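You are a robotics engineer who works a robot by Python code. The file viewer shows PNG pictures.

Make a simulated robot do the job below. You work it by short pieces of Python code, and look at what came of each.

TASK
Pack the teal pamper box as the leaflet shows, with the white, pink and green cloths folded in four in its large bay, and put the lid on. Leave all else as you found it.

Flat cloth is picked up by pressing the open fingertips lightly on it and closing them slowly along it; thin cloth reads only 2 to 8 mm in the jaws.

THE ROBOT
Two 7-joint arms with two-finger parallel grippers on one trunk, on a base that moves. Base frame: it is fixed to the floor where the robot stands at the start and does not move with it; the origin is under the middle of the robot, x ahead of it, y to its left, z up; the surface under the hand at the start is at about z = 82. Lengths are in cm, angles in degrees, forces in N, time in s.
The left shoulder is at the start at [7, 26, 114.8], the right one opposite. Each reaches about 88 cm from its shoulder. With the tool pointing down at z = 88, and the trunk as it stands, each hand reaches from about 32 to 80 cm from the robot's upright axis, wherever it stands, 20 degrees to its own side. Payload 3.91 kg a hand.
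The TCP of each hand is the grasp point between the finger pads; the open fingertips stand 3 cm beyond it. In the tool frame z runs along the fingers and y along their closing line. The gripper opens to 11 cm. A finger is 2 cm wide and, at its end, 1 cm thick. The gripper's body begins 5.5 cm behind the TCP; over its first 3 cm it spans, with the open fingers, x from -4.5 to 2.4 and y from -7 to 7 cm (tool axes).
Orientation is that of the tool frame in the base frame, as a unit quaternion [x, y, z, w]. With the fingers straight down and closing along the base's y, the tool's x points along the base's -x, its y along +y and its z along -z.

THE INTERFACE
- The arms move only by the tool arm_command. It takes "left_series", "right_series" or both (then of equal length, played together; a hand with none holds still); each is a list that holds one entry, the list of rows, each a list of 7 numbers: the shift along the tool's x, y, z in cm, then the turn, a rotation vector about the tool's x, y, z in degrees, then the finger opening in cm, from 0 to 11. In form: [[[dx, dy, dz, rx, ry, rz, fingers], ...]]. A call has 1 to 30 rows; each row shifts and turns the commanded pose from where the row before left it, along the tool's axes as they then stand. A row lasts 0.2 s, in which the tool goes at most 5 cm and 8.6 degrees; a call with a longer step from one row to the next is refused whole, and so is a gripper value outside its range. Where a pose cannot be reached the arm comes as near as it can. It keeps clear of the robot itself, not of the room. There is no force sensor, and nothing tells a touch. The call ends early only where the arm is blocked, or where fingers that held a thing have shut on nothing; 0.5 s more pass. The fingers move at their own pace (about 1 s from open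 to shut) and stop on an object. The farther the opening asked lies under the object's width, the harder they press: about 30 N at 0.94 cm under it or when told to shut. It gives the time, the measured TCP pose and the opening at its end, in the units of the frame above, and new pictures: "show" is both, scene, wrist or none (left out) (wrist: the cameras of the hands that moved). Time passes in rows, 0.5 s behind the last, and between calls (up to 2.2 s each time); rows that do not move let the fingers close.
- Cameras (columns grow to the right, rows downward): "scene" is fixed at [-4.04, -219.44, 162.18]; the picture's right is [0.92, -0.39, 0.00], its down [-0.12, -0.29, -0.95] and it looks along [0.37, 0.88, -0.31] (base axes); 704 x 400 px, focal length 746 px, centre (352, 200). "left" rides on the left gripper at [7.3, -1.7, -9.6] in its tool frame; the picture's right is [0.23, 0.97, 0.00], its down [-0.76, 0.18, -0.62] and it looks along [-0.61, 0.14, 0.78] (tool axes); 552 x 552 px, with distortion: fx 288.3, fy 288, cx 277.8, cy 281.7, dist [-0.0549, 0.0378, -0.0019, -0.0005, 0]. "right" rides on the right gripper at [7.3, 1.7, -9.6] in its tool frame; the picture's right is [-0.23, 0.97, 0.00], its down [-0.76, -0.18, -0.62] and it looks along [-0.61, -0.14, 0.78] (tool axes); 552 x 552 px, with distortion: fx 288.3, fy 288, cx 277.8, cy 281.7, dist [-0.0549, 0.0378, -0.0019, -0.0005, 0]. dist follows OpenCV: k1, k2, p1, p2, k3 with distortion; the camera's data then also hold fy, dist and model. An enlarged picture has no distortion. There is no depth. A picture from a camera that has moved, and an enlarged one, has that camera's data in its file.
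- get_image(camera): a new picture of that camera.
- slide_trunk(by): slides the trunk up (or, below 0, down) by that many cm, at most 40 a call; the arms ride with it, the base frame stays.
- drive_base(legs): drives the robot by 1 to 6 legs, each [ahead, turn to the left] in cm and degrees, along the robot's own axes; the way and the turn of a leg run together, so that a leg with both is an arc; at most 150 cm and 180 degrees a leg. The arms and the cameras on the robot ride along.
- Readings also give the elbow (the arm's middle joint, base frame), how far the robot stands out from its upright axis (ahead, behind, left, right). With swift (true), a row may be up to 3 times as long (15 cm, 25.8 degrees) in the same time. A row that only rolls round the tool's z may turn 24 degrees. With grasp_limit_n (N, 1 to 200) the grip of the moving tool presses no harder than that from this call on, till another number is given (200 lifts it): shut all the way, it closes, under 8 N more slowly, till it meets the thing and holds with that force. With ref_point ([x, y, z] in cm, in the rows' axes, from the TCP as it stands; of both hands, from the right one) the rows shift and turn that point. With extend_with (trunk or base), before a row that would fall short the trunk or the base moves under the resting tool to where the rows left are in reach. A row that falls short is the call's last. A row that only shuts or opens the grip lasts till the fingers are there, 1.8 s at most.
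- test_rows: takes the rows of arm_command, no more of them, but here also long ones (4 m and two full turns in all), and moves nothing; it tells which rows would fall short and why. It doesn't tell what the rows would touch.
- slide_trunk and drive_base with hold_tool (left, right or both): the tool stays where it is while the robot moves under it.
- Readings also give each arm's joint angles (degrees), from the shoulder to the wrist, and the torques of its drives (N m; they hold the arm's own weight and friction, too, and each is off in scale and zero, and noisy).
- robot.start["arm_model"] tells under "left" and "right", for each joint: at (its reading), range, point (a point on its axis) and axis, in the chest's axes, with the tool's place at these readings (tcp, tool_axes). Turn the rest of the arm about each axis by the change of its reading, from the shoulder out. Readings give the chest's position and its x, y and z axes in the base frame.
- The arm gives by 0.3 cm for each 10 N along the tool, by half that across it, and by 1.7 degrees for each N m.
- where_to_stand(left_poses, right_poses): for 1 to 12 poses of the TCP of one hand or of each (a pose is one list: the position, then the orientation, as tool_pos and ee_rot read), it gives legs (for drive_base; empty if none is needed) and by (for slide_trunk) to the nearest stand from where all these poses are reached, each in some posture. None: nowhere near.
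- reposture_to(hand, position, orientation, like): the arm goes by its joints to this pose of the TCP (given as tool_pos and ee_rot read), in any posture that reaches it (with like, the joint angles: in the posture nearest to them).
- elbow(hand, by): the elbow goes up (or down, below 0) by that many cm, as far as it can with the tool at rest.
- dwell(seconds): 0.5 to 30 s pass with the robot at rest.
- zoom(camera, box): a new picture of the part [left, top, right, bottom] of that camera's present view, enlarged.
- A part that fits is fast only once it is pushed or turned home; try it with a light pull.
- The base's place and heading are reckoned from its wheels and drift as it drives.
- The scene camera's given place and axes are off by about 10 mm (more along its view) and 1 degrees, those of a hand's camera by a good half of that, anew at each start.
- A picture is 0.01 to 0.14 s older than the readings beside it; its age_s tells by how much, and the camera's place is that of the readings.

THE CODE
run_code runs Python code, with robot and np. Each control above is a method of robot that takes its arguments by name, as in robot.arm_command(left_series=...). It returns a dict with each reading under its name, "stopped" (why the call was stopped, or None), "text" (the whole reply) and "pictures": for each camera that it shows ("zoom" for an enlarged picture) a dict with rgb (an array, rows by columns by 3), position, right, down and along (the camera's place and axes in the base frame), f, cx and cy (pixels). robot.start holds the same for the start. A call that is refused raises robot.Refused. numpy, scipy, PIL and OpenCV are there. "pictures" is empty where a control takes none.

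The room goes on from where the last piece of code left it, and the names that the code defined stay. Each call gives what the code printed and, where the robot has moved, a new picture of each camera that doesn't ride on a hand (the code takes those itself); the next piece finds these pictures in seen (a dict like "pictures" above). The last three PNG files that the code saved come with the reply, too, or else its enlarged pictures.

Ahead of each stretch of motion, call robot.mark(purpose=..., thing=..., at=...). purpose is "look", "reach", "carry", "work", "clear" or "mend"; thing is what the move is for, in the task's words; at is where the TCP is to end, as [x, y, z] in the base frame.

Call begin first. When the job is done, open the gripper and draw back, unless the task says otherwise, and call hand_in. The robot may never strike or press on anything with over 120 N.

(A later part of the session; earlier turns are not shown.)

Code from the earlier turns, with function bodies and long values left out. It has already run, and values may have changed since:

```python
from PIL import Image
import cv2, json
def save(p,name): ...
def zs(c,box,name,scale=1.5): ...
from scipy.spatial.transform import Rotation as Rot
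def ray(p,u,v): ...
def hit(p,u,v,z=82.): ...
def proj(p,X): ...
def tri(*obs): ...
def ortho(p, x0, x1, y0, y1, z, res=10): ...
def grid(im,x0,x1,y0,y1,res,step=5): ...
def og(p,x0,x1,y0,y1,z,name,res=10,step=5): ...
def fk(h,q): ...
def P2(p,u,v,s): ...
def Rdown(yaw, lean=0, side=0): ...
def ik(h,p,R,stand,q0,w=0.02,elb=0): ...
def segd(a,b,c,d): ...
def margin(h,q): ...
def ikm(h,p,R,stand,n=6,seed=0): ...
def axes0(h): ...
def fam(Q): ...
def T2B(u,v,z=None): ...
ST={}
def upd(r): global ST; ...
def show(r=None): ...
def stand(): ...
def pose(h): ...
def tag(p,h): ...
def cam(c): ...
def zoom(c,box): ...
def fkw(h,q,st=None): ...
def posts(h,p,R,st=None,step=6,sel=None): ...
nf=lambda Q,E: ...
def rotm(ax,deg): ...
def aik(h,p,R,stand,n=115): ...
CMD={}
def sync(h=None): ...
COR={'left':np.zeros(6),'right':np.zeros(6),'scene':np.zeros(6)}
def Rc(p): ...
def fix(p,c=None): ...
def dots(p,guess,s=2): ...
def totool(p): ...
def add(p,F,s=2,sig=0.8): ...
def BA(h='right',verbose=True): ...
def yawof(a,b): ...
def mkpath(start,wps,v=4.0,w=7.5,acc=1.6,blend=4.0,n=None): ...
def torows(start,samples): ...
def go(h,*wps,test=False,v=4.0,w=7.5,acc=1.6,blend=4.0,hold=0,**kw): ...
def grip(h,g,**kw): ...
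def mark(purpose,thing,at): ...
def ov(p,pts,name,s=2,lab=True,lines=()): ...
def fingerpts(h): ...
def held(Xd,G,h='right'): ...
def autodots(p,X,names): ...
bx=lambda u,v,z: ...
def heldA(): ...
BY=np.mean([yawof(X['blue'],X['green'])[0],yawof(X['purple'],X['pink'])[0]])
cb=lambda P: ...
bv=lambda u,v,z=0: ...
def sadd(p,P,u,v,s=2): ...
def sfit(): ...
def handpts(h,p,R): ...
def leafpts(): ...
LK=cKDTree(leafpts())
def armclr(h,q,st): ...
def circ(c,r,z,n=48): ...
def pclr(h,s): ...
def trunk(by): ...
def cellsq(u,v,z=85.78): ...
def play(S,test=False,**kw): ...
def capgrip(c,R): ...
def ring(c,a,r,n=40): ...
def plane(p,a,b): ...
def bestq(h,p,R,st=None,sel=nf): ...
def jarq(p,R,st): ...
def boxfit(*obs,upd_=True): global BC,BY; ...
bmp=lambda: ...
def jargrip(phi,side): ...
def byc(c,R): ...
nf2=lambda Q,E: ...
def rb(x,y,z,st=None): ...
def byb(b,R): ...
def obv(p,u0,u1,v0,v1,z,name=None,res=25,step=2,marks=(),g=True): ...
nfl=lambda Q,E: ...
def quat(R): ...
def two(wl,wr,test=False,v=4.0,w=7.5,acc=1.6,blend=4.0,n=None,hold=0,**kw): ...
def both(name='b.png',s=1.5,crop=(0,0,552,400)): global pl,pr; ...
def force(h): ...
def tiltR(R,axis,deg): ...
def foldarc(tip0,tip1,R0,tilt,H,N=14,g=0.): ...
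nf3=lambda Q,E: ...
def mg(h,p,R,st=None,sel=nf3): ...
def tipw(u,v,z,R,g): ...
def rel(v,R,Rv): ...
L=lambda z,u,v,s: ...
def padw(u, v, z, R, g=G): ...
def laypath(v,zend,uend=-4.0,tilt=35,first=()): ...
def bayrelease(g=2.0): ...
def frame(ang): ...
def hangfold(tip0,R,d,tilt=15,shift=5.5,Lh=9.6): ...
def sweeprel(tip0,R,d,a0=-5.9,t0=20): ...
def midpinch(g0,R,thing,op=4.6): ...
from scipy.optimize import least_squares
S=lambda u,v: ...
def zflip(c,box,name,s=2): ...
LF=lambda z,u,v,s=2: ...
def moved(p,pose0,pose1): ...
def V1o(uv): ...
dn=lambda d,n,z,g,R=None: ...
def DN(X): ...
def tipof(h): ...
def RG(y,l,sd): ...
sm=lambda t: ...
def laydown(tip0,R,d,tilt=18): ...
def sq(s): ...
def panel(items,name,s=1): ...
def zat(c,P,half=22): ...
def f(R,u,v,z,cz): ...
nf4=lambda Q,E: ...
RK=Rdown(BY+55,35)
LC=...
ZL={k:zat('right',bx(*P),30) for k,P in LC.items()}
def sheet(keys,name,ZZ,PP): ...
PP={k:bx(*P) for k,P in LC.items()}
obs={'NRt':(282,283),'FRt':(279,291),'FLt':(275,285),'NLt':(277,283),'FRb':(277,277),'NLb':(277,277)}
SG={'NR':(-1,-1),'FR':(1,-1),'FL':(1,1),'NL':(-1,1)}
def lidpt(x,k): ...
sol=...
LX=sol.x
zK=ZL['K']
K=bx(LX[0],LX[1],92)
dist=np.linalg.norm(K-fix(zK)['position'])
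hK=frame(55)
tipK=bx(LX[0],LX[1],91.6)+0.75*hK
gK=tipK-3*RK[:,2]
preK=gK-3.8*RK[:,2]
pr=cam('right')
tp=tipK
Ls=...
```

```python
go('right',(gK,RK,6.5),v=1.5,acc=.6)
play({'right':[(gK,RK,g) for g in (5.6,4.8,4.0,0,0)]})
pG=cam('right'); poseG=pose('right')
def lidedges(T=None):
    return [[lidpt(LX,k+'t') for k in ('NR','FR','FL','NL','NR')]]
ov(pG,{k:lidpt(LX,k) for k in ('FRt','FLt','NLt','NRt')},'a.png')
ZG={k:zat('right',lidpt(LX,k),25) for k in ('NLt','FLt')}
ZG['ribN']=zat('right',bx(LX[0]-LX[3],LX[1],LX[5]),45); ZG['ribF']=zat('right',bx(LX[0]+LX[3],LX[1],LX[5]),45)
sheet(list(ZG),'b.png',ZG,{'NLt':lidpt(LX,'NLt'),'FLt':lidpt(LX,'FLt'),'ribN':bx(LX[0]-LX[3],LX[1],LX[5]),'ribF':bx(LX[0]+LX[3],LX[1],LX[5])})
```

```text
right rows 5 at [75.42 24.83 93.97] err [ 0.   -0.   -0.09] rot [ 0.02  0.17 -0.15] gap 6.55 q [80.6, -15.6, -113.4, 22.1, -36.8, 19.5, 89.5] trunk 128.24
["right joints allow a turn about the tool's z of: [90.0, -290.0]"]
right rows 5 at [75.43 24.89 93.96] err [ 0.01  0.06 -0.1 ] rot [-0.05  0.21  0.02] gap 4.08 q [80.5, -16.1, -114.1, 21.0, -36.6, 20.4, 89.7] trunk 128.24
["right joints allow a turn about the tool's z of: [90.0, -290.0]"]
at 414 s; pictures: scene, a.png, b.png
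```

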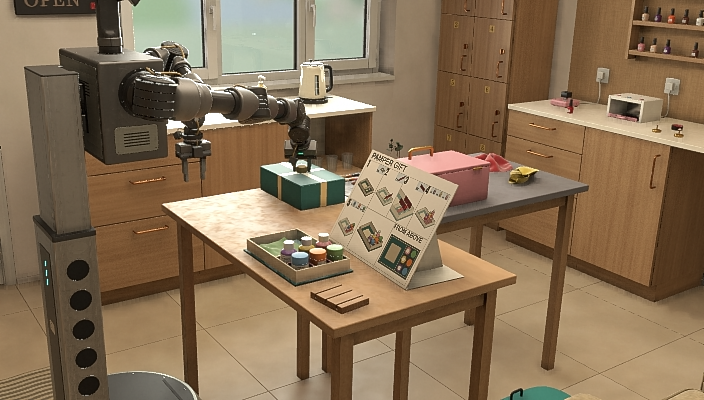

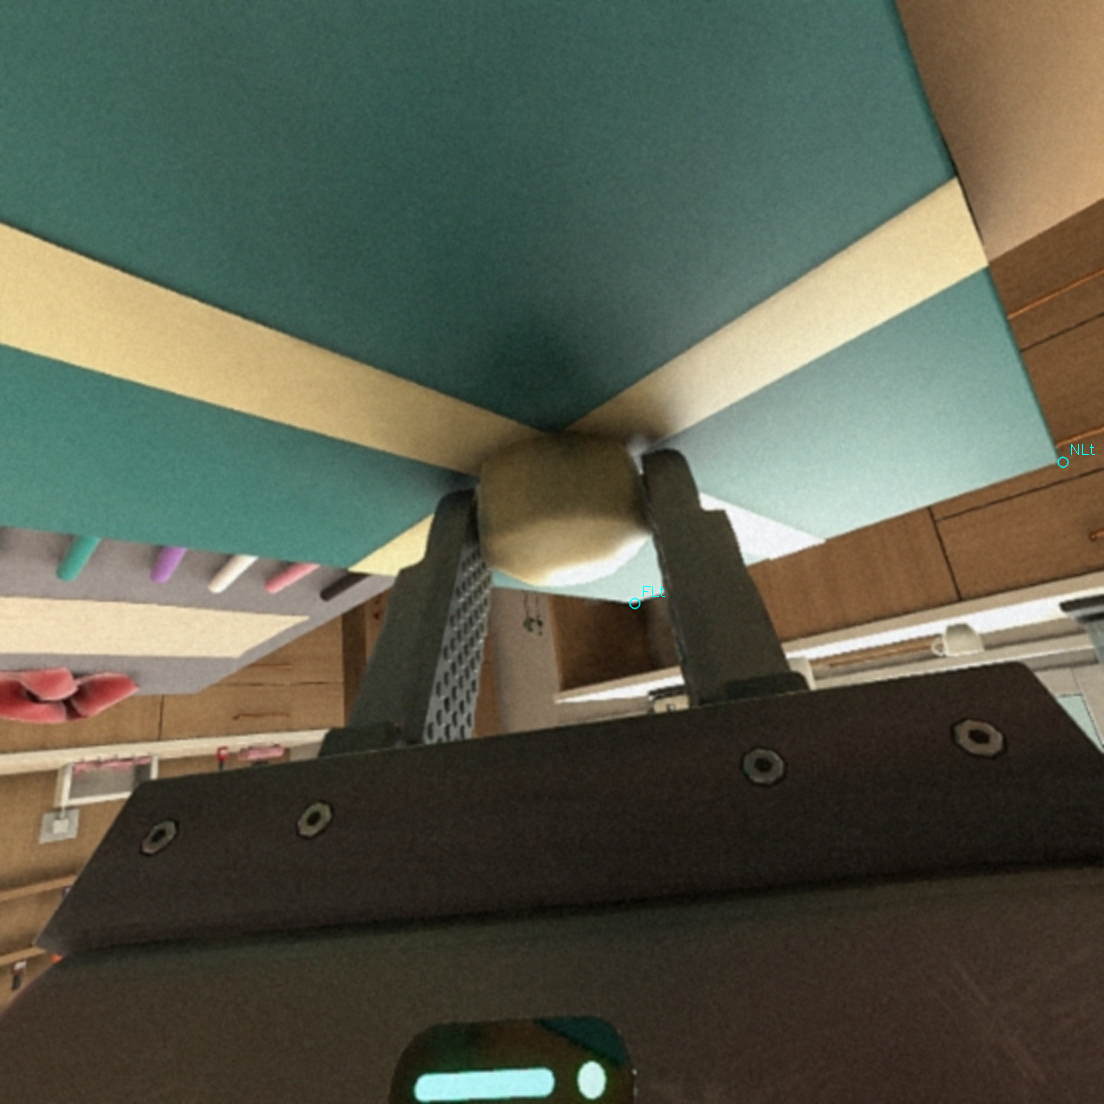

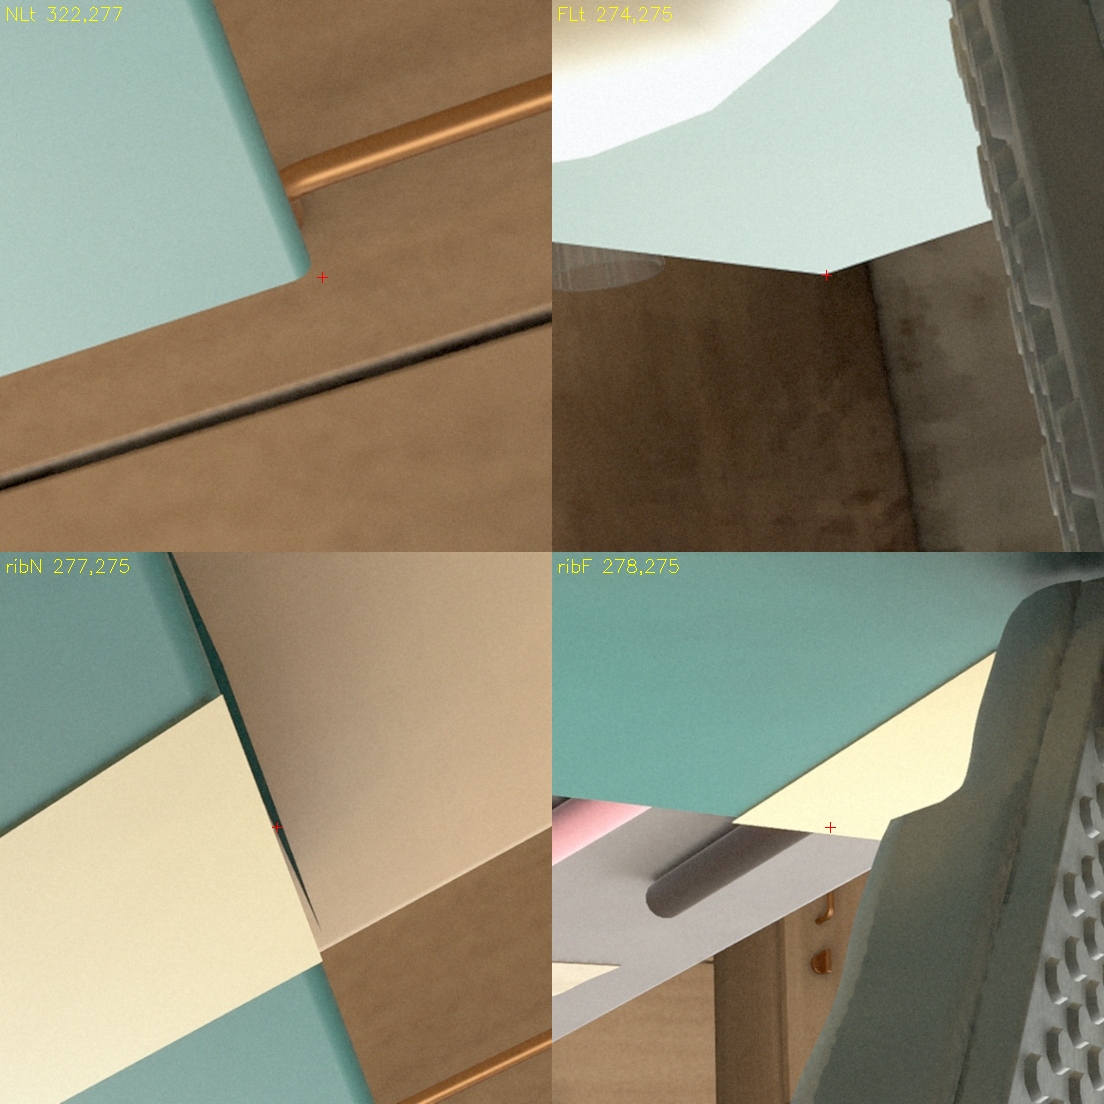

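```python
mark('carry','lid',gK+[0,0,12])
trunk(12)
print(ST['right_finger_gap'],ST['right_elbow'])
def lidnow():
    p,R=pose('right'); T=R@poseG[1].T
    return lambda X:p+T@(np.array(X)-poseG[0])
Tn=lidnow()
ZH={k:zat('right',Tn(lidpt(LX,k)),25) for k in ('NLt','FLt')}
PH={'NLt':Tn(lidpt(LX,'NLt')),'FLt':Tn(lidpt(LX,'FLt')),'ribN':Tn(bx(LX[0]-LX[3],LX[1],LX[5])),'ribF':Tn(bx(LX[0]+LX[3],LX[1],LX[5]))}
ZH['ribN']=zat('right',PH['ribN'],45); ZH['ribF']=zat('right',PH['ribF'],45)
sheet(list(ZH),'b.png',ZH,PH)
zc=zs('scene',[245,115,385,215],'c.png',1.5)
```

```text
trunk [7.68, -2.76, 140.12] None [75.47, 24.87, 105.87] [38.33, 28.58, 104.85]
4.08 [51.5, -4.3, 133.1]
at 416 s; pictures: scene, b.png, c.png
```

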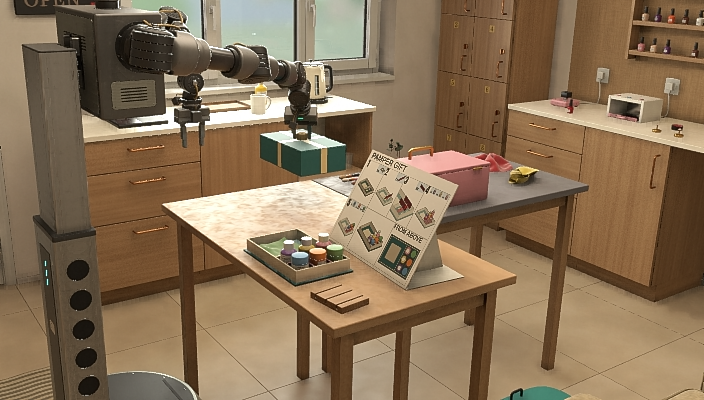

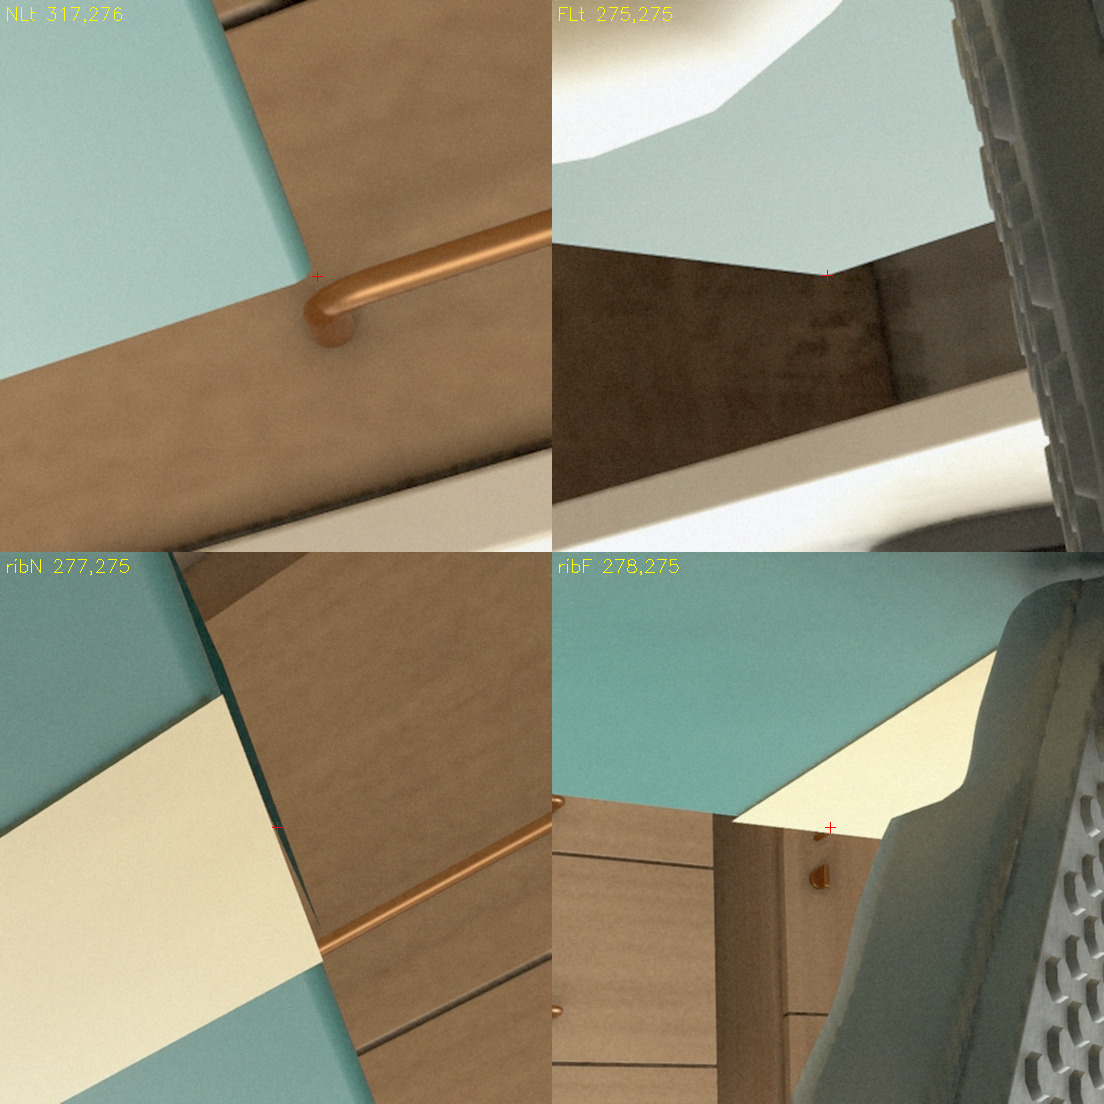

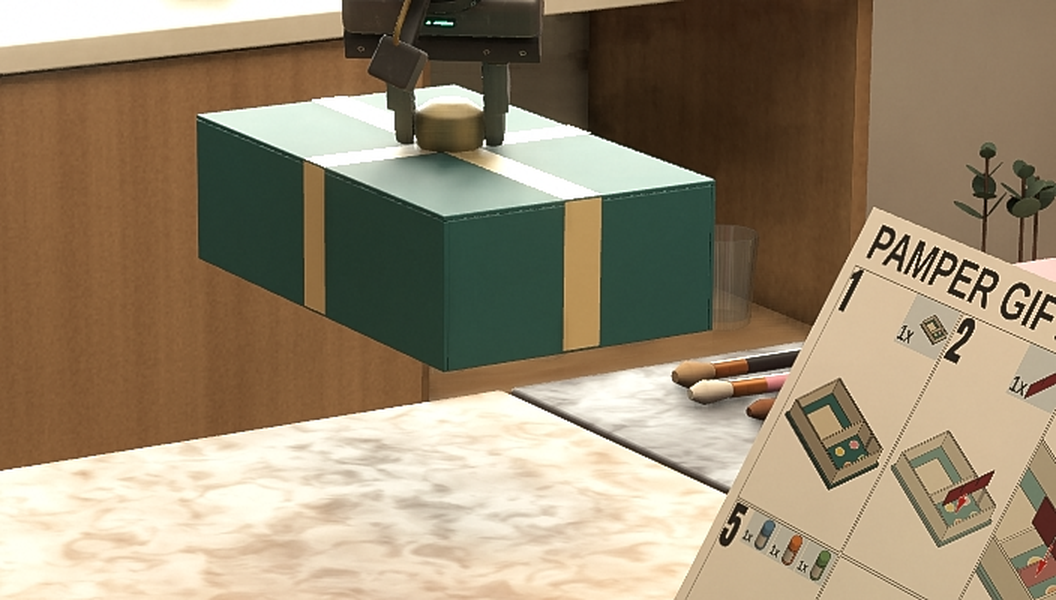

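```python
BX=np.array([0.04,7.9])
Rlid=poseG[1].copy()      # hand orientation at which the lid stood level and square with the box
def lidpose(u,v,zb,dyaw=0.):
    """TCP pose for the lid's centre at (u,v), its lower rim at zb"""
    Rz=Rot.from_euler('z',dyaw-LX[2],degrees=True).as_matrix()
    return (bx(u,v,zb)+Rz@(poseG[0]-bx(LX[0],LX[1],81.95)),Rz@Rlid,0)
wr=[lidpose(9,43,93.8),lidpose(1.5,22,93.3),lidpose(BX[0],BX[1],92.3)]
sr=mkpath(CMD['right'],wr,3.0,7,.6,8)
RV=Rdown(BY-90,52)
sl=[tuple(CMD['left'])]*9; sl+=mkpath(CMD['left'],[(bx(-10.6,52,100),RV,7)],3,7,1,3,len(sr)-9)
def lidcloud(p,R):
    T=R@poseG[1].T; P=[bx(LX[0]+a*LX[3],LX[1]+b*LX[4],z) for a in np.linspace(-1,1,7) for b in np.linspace(-1,1,9) for z in (81.95,86,90.8) if abs(a)==1 or abs(b)==1]
    return p+(np.array(P)-poseG[0])@T.T
print(len(sr),'leaflet',min(LK.query(lidcloud(p,R))[0].min() for p,R,g in sr),'left hand',min(np.linalg.norm(lidcloud(*a[:2])[:,None]-np.vstack([handpts('left',*b[:2]),b[0]+3*b[1][:,2]])[None],axis=2).min() for a,b in zip(sr,sl)))
play({'left':list(sl),'right':list(sr)},True)
```

```text
27 leaflet 8.257609035577987 left hand 9.678258377922395
27 every row is in reach
at 416 s; pictures: scene
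```

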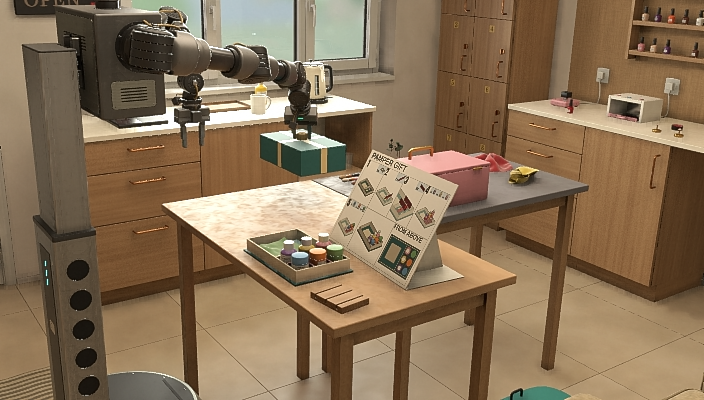

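```python
mark('carry','lid',lidpose(BX[0],BX[1],82.5)[0])
go('right',lidpose(12,45,93.8),v=3,acc=.6)
print(ST['right_elbow'])
sr=mkpath(CMD['right'],[lidpose(2,26,93.4),lidpose(BX[0],BX[1],92.3)],3.0,7,.6,8)
sl=mkpath(CMD['left'],[(bx(-10.6,52,100),RV,7)],3,7,1,3,len(sr))
print(len(sr),'leaflet',min(LK.query(lidcloud(p,R))[0].min() for p,R,g in sr),'left hand',min(np.linalg.norm(lidcloud(*a[:2])[:,None]-np.vstack([handpts('left',*b[:2]),b[0]+3*b[1][:,2]])[None],axis=2).min() for a,b in zip(sr,sl)))
play({'left':list(sl),'right':list(sr)},True)
```

```text
right rows 14 at [ 59.04   5.14 105.91] err [ 0.03 -0.02  0.1 ] rot [-0.16 -0.15  0.29] gap 4.08 q [81.6, 28.1, -104.5, 110.6, -40.8, -26.6, 105.5] trunk 140.1
["right joints allow a turn about the tool's z of: [70.0, -290.0]"]
[58.3, -31.6, 134.2]
19 leaflet 7.913330952075985 left hand 11.300861927758476
19 every row is in reach
at 419 s; pictures: scene
```

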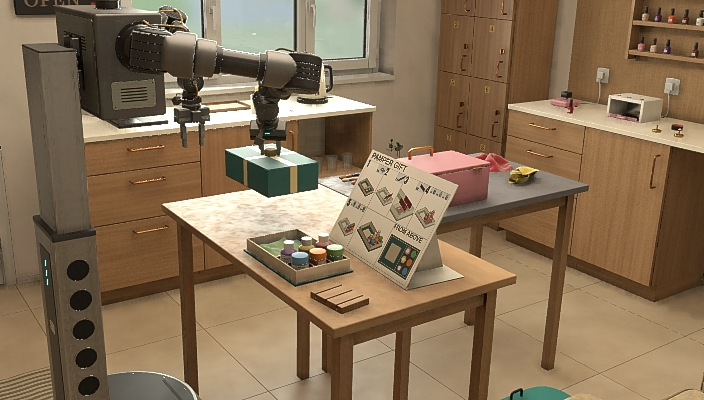

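```python
r=play({'left':list(sl),'right':list(sr)})
print(ST['right_elbow'])
if not r['stopped'] and np.linalg.norm(pose('right')[0]-CMD['right'][0])<0.35 and ST['right_finger_gap']>3.9:
    go('right',lidpose(BX[0],BX[1],86.5),v=1.6,acc=.6)
pl=cam('left'); Image.fromarray(pl['rgb'][::-1,::-1]).resize((1104,1104),Image.LANCZOS).crop((0,300,1104,1104)).save('b.png')
zc=zs('scene',[235,205,365,295],'c.png',2)
```

```text
left rows 19 at [ 35.59   7.23 100.16] err [-0.14 -0.1   0.16] rot [ 0.1   0.35 -0.35] gap 6.99 q [54.7, 37.3, -104.0, 125.4, -19.2, -21.5, 51.7] trunk 140.13
right rows 19 at [ 56.49 -33.78 104.35] err [ 0.1  -0.05  0.04] rot [-0.12 -0.08  0.05] gap 4.08 q [74.9, 87.1, -106.8, 117.2, -30.8, 2.6, 59.4] trunk 140.13
["left joints allow a turn about the tool's z of: [220.0, -120.0]", "right joints allow a turn about the tool's z of: [110.0, -230.0]"]
[35.4, -61.2, 138.0]
right rows 7 at [ 56.49 -33.73  98.57] err [0.1  0.   0.06] rot [-0.18 -0.12 -0.07] gap 4.08 q [66.9, 81.8, -110.3, 110.8, -20.2, 2.0, 55.5] trunk 140.13
["right joints allow a turn about the tool's z of: [110.0, -230.0]"]
at 426 s; pictures: scene, b.png, c.png
```

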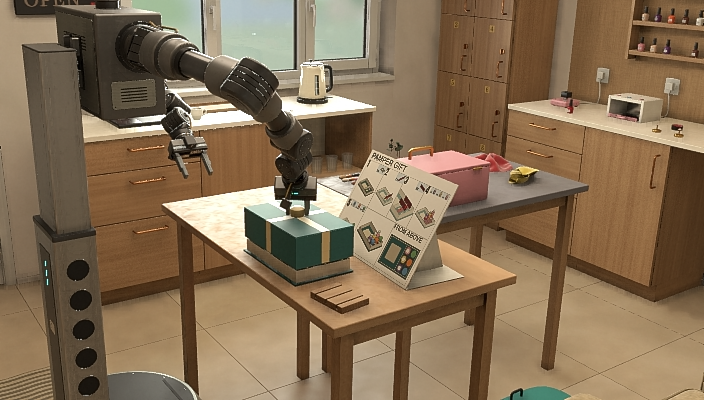

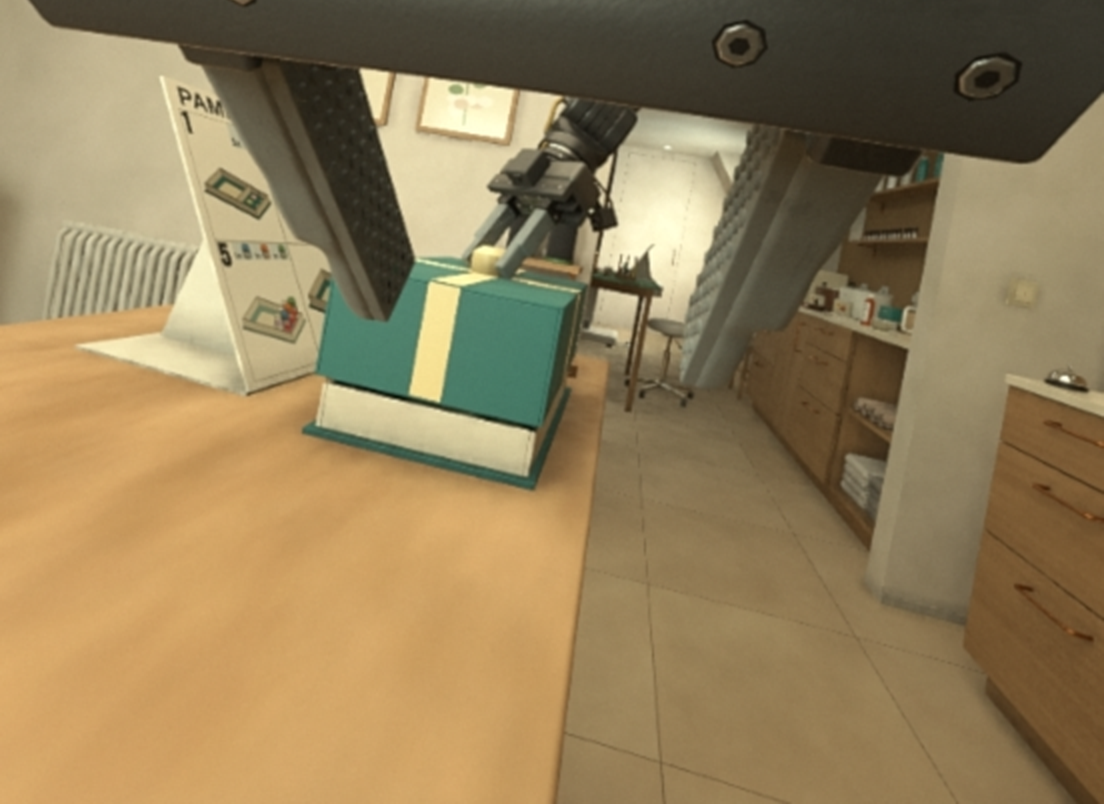

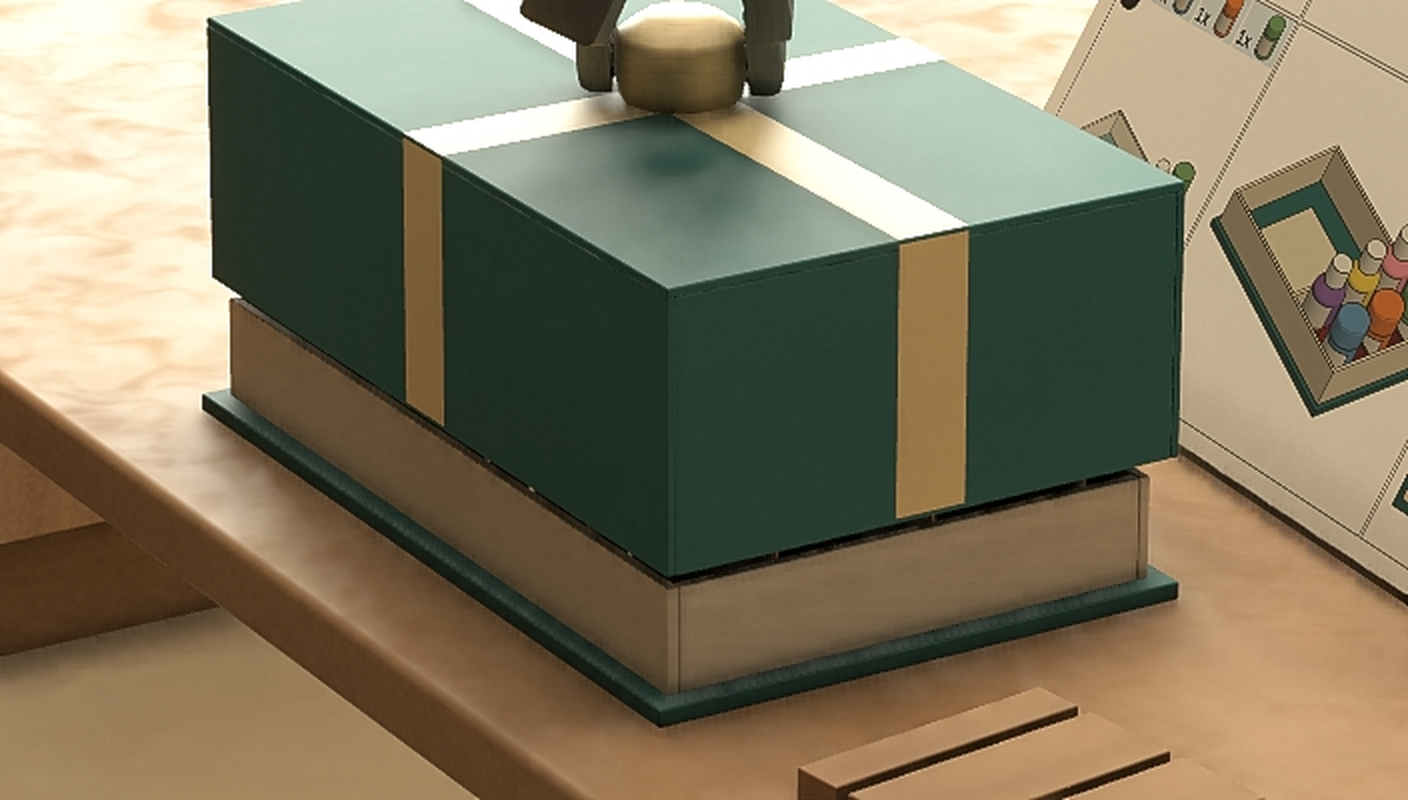

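```python
S1=zs('scene',[243,222,313,262],'a.png',2); S2=zs('scene',[288,252,362,294],'b.png',2)
L1=zflip('left',[250,140,410,300],'c.png',2.4)
```

```text
at 426 s; pictures: a.png, b.png, c.png
```

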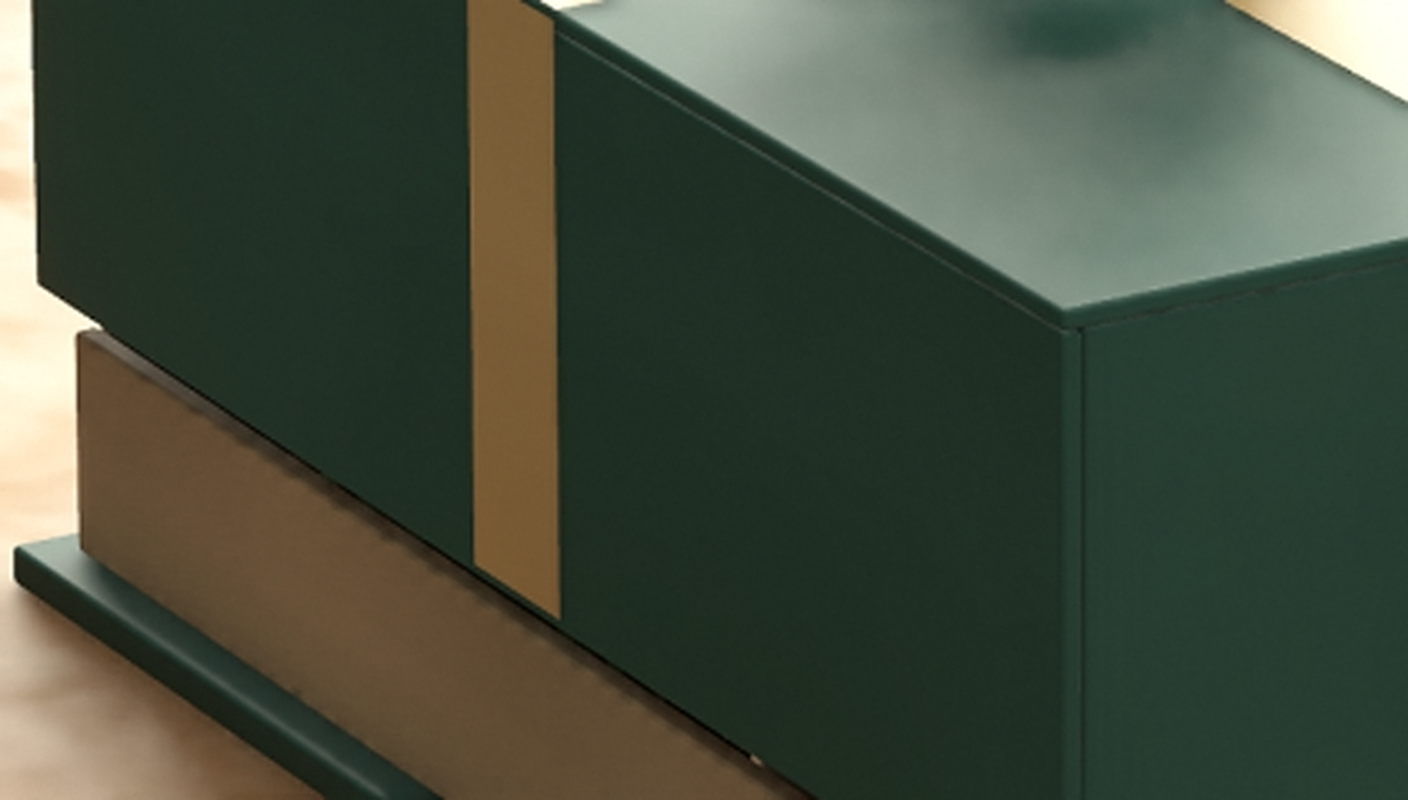

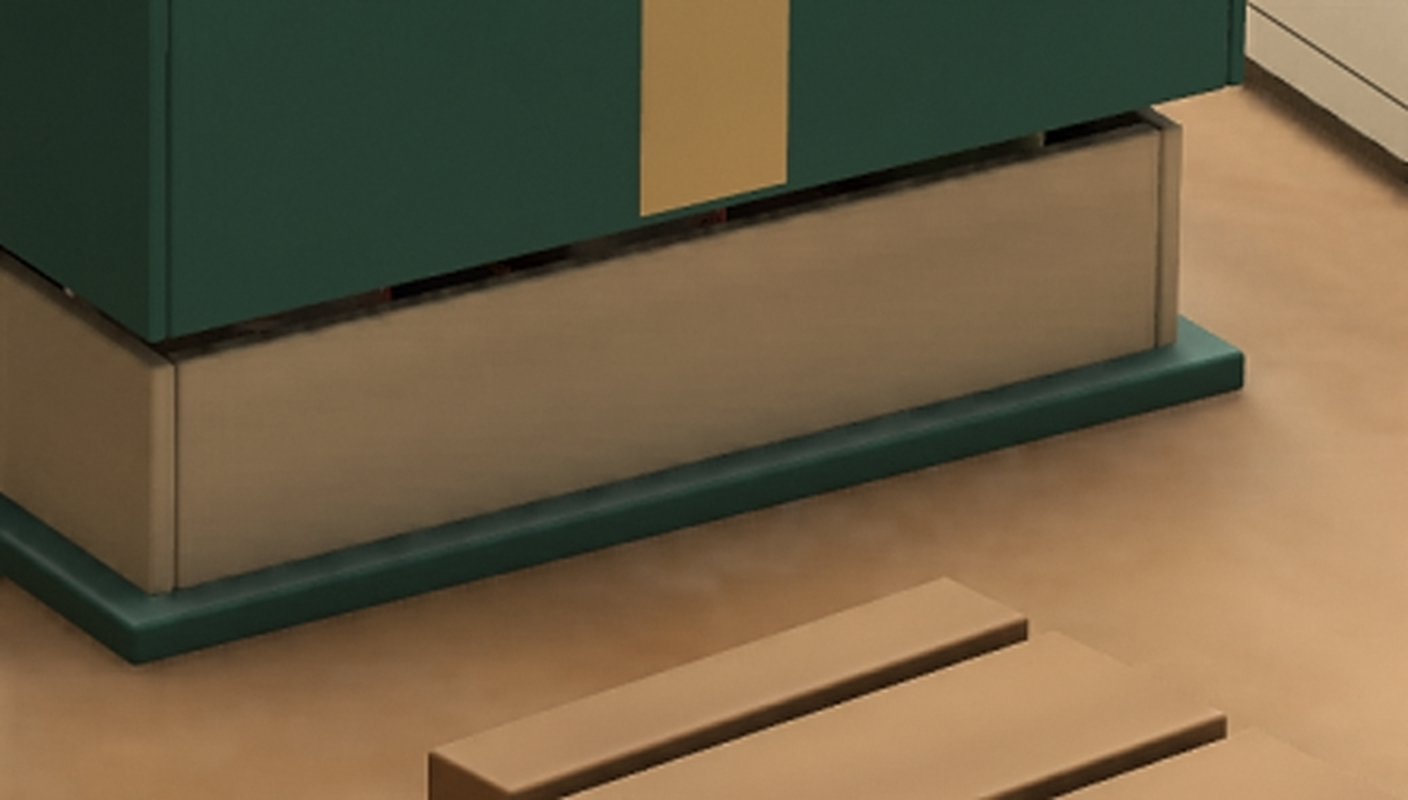

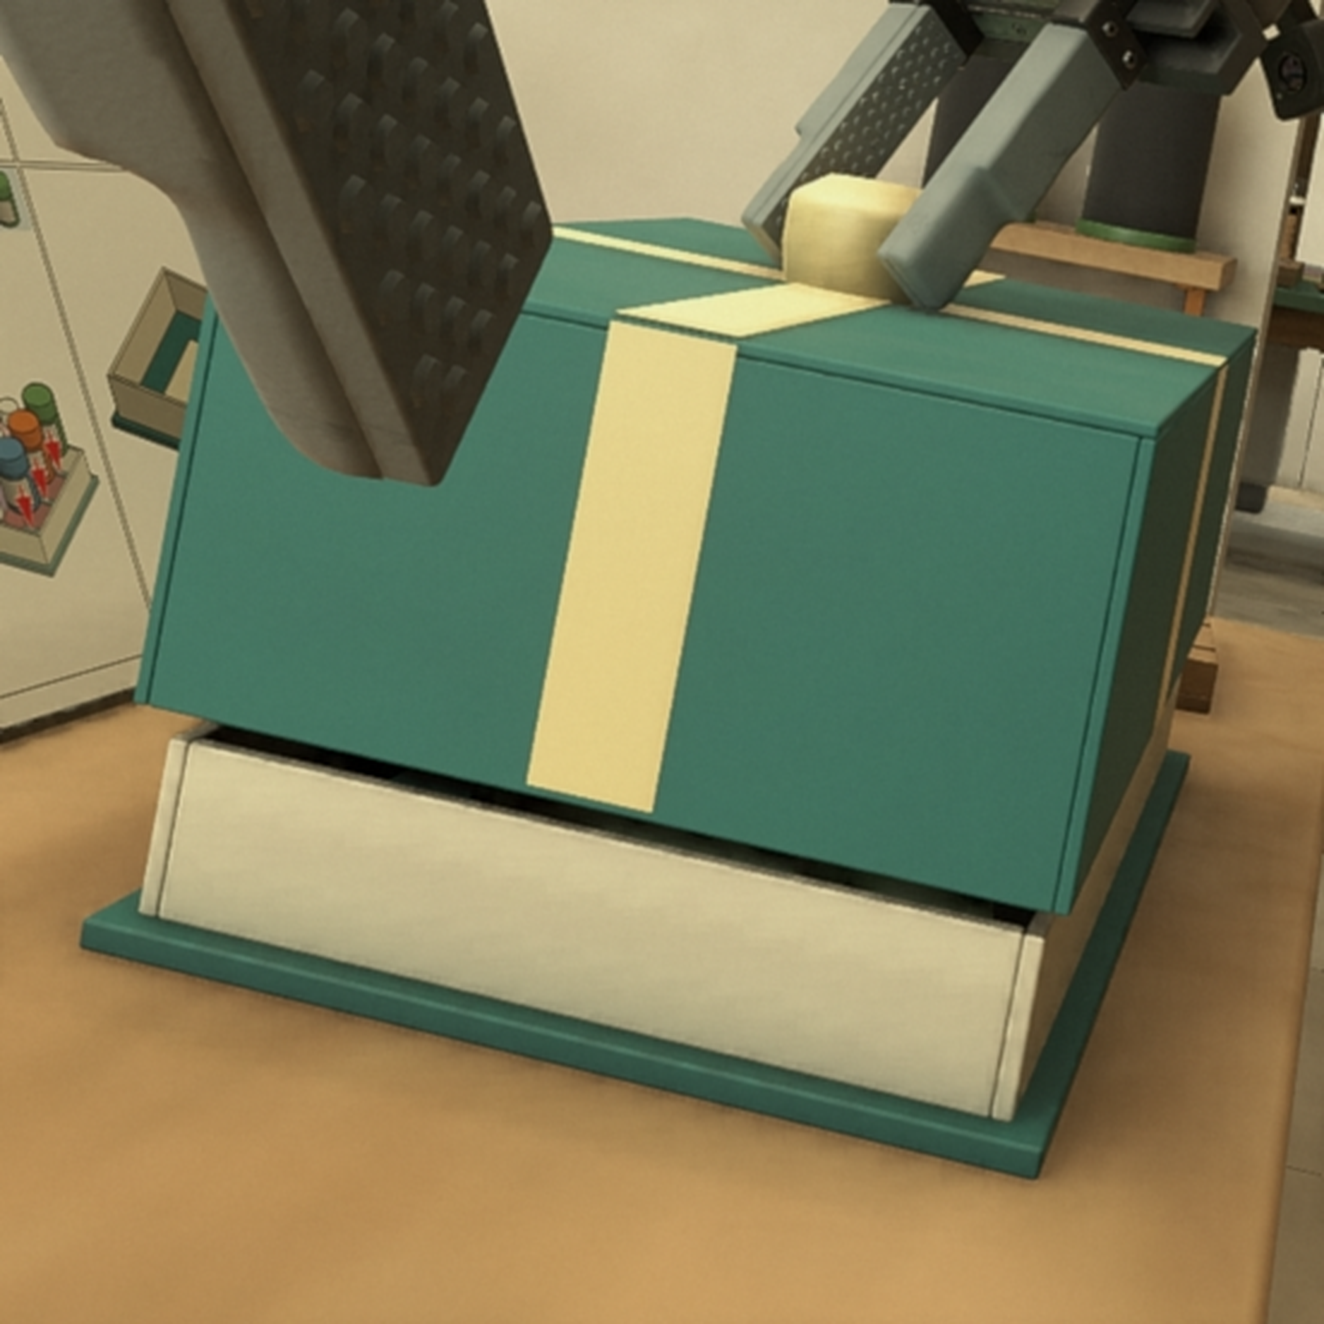

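```python
sL=1324/552
OB=[('s',S1,2,{'bNLt':(77,335),'bNLb':(82,547),'lNLb':(38,282),'lNRt':(1066,313),'fNLt':(14,549)}),
    ('s',S2,2,{'bNRt':(156,367),'bNRb':(157,596),'bFRt':(1182,125),'bFRb':(1176,342),'lNRb':(154,343),'lFRb':(1243,84),'fNRb':(137,665),'fFRt':(1244,351)}),
    ('s',zc,2,{'lNLt':(208,20),'lFRt':(1184,184)}),
    ('l',L1,sL,{k:(1323-u,1323-v) for k,(u,v) in {'bFLt':(168,738),'bFLb':(139,912),'bNLt':(1045,937),'bNLb':(1012,1121),'lFLb':(135,702),'lNLb':(1071,915),'lNLt':(1158,428),'lNRt':(1256,328),'lFRt':(690,218),'fNLb':(1036,1179),'fFLb':(80,947),'fNRt':(1190,754)}.items()})]
def relfit(OB,z0):
    def pt(x,k):
        s=np.array(SG[k[1:3]]+(0,),float)
        if k[0]=='b': return bx(BX[0]+s[0]*8.5,BX[1]+s[1]*x[21],85.78 if k[3]=='t' else 82.44)
        if k[0]=='f': return bx(BX[0]+s[0]*(8.5+x[22]),BX[1]+s[1]*(x[21]+x[22]),82.44 if k[3]=='t' else 81.92)
        q=Rot.from_rotvec(np.radians(x[3:6])).apply([s[0]*x[18],s[1]*x[19],x[20] if k[3]=='t' else 0])
        return bx(BX[0]+x[0]+q[0],BX[1]+x[1]+q[1],x[2]+q[2])
    def f(x):
        r=[]
        for c,z,s,D in OB:
            cor=COR['scene']+x[6:12] if c=='s' else COR['left']+x[12:18]; q=fix(z,cor)
            for k,uv in D.items():
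                P=pt(x,k); w=np.linalg.norm(P-q['position'])/(q['f']*s); r.extend(((proj(q,P)[0]+.5)*s-.5-uv)*w/0.03)
        r.extend(x[6:9]/3); r.extend(x[9:12]/1); r.extend(x[12:15]/.3); r.extend(x[15:18]/.4); r.extend((x[18:23]-[8.94,14.44,8.88,14.03,.67])/.05)
        return np.array(r)
    s=least_squares(f,np.r_[0,0,z0,np.zeros(15),8.94,14.44,8.88,14.03,.67]); C=np.sqrt(np.diag(np.linalg.inv(s.jac.T@s.jac)))
    print('lid du,dv,z',s.x[:3].round(2),'rot',s.x[3:6].round(2),'+-',C[:6].round(2),'dims',s.x[18:].round(2),'rms',np.sqrt(np.mean(s.fun**2)).round(2)); return s.x
xf=relfit(OB,86.5)
p,R=pose('right'); T=R@poseG[1].T; print('kin',cb(p+T@(bx(LX[0],LX[1],81.95)-poseG[0])).round(2),np.degrees(Rot.from_matrix(T).as_rotvec()).round(2))
```

```text
lid du,dv,z [ 0.07 -0.1  86.51] rot [-0.17 -0.06 -0.07] +- [0.02 0.03 0.02 0.06 0.08 0.06] dims [ 8.96 14.53  8.83 13.97  0.7 ] rms 0.98
kin [ 0.15  7.83 86.56] [-0.18 -0.12 -0.06]
at 426 s; pictures: none, as the robot has not moved
```

```python
cu,cv=BX[0]-0.08,BX[1]+0.09
mark('carry','lid',lidpose(cu,cv,82.45)[0])
play({'right':[lidpose(cu,cv,z) for z in (86.35,86.1,85.85,85.55,85.25)]})
e=pose('right')[0]-CMD['right'][0]; print(force('right'))
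if e[2]<0.2:
    play({'right':[lidpose(cu,cv,z) for z in (84.9,84.4,83.8,83.2,82.8,82.6)]}); print(force('right'))
zc=zs('scene',[235,205,365,295],'b.png',2)
L1=zflip('left',[250,140,410,300],'c.png',2)
```

```text
right rows 5 at [ 56.47 -33.58  97.3 ] err [0.18 0.08 0.04] rot [-0.03 -0.15 -0.06] gap 4.08 q [68.5, 80.3, -114.9, 109.4, -17.0, 2.0, 55.2] trunk 140.12
["right joints allow a turn about the tool's z of: [110.0, -230.0]"]
[9.98 5.53 7.13 2.16 1.34 0.33 0.21]
right rows 6 at [ 56.39 -33.65  94.65] err [0.1  0.01 0.04] rot [-0.18 -0.12 -0.07] gap 4.08 q [64.6, 77.5, -115.6, 105.8, -12.6, 2.5, 54.2] trunk 140.12
["right joints allow a turn about the tool's z of: [120.0, -230.0]"]
[10.03  5.67  6.58  1.89  1.5   0.49  0.15]
at 429 s; pictures: scene, b.png, c.png
```

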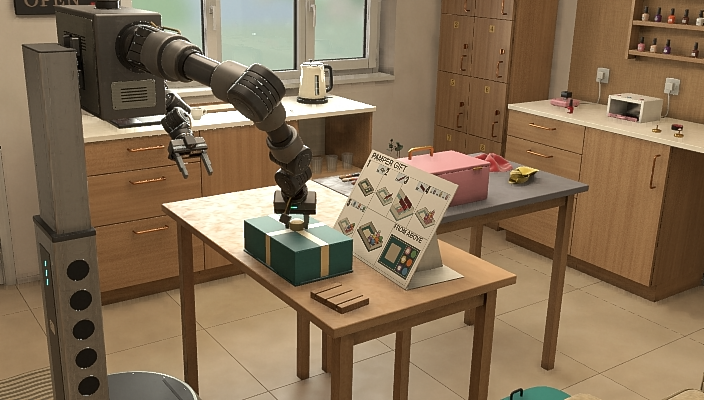

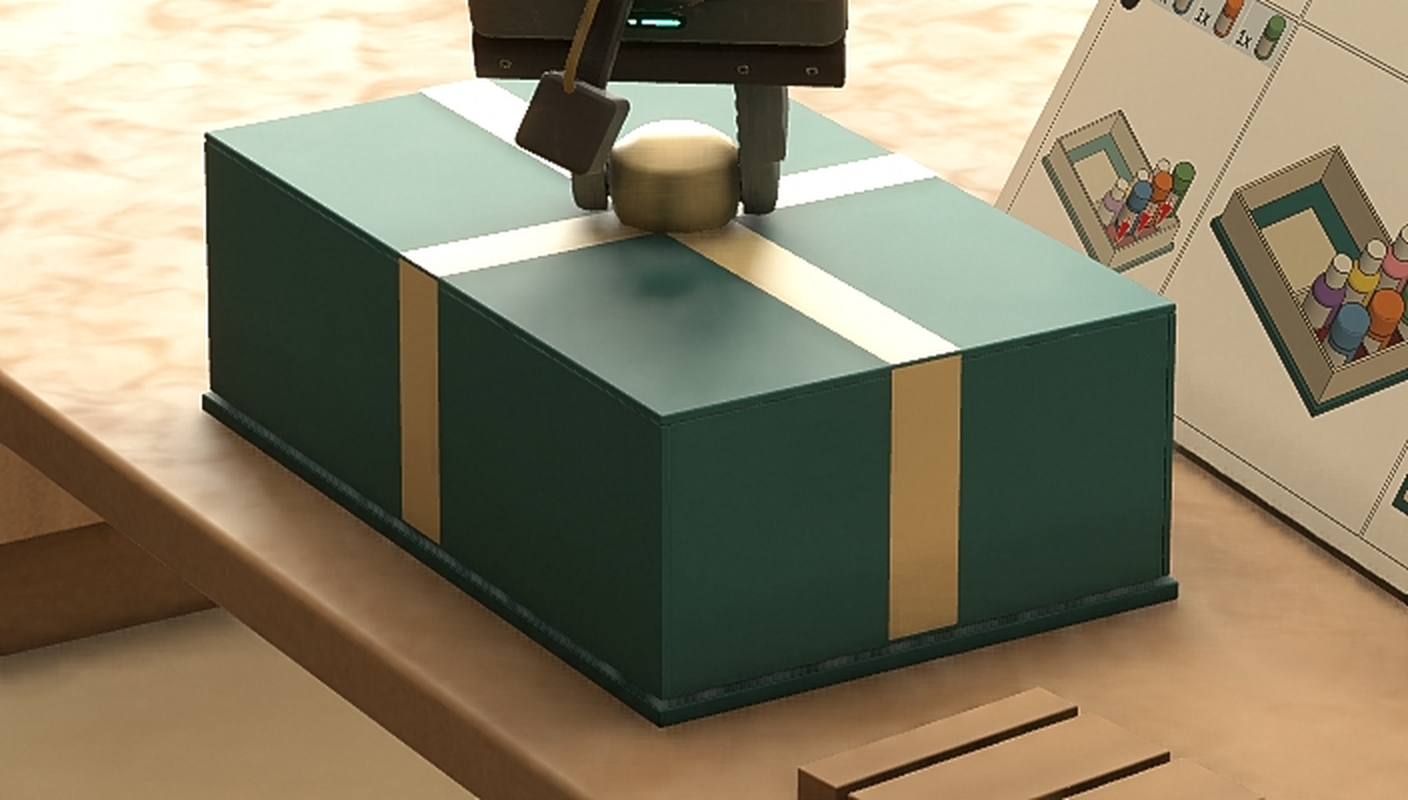

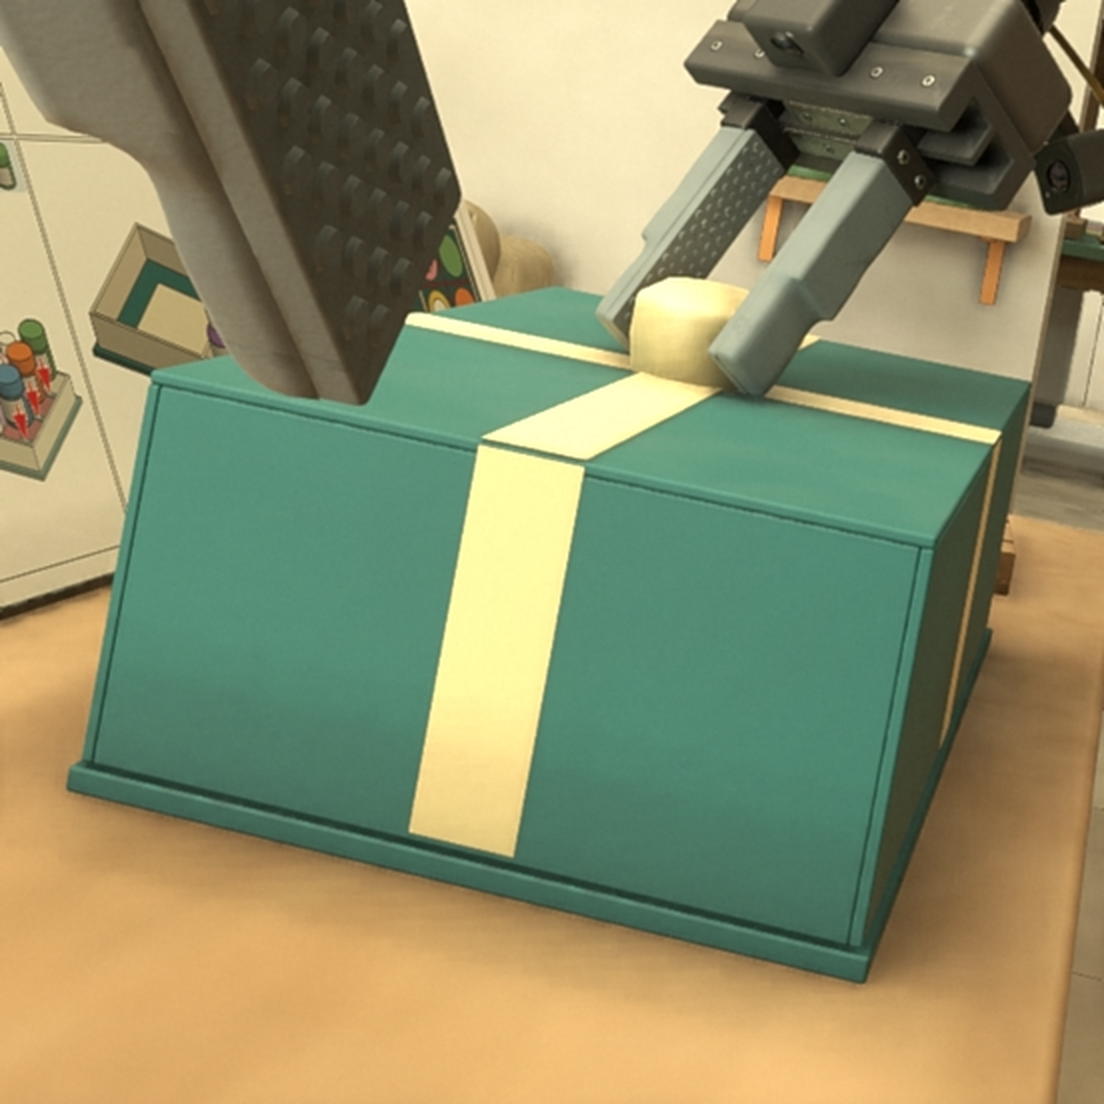

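```python
print(pose('right'), CMD['right'] if 'right' in CMD else CMD)
print(cu,cv)
print([lidpose(cu,cv,z)[0] for z in (82.6,82.4,82.15,81.9,81.7)])
zs('scene',[235,205,365,295],'a.png',6)
```

```text
(array([ 56.39, -33.65,  94.65]), array([[-0.29, -0.93,  0.2 ],
       [-0.77,  0.36,  0.53],
       [-0.57, -0.  , -0.82]])) [array([ 56.29, -33.66,  94.61]), array([[-0.3 , -0.93,  0.2 ],
       [-0.77,  0.36,  0.53],
       [-0.57,  0.  , -0.82]]), 0]
-0.04 7.99
[array([ 56.29, -33.66,  94.61]), array([ 56.29, -33.66,  94.41]), array([ 56.29, -33.66,  94.16]), array([ 56.29, -33.66,  93.91]), array([ 56.29, -33.66,  93.71])]
at 429 s; pictures: none, as the robot has not moved
```

```python
P0=lidpose(cu,cv,81.9)[0]
mark('work','lid',P0)
print(force('right'))
r=play({'right':[lidpose(cu,cv,z) for z in (82.4,82.15,81.9)]})
print(r['text'])
p,R=pose('right'); print(p-CMD['right'][0], force('right'))
zs('scene',[235,205,365,295],'a.png',2)
zflip('left',[250,140,410,300],'c.png')
```

```text
[10.03  5.67  6.58  1.89  1.5   0.49  0.15]
right rows 3 at [ 56.4  -33.66  94.54] err [0.11 0.   0.63] rot [ 0.06 -0.09 -0.03] gap 4.08 q [64.2, 77.2, -115.5, 105.0, -12.3, 3.2, 54.0] trunk 140.15
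["right joints allow a turn about the tool's z of: [120.0, -230.0]"]
t: 429.4
left_tool_pos: [35.45, 7.31, 100.19]
left_ee_rot: [0.555, 0.708, -0.272, 0.342]
left_finger_gap: 6.99
left_joint angles: [54.7, 37.3, -104.0, 125.4, -19.2, -21.5, 51.6]
left_joint torques: [14.29, 2.89, 5.6, 5.68, 1.35, 0.49, 0.04]
left_elbow: [26.8, 50.7, 121.1]
right_tool_pos: [56.4, -33.66, 94.54]
right_ee_rot: [-0.54, 0.786, 0.171, 0.247]
right_finger_gap: 4.08
right_joint angles: [64.2, 77.2, -115.5, 105.0, -12.3, 3.2, 54.0]
right_joint torques: [6.1, 3.8, 3.95, 0.43, 0.05, -0.49, 0.08]
right_elbow: [39.8, -58.6, 134.1]
right joints allow a turn about the tool's z of: [120.0, -230.0]
trunk travel left (down, up): [-91.1, 2.9]
robot x, y, heading: [7.63, -2.84, 15.3]
stands out: [43.0, 28.0, 54.0, 69.0]
chest position: [7.44, -2.77, 140.15]
chest axes: [[0.9646, 0.2638, 0.001], [-0.2638, 0.9646, -0.0007], [-0.0011, 0.0004, 1.0]]
[0.11 0.   0.63] [ 6.1   3.8   3.95  0.43  0.05 -0.49  0.08]
at 429 s; pictures: scene, a.png, c.png
```

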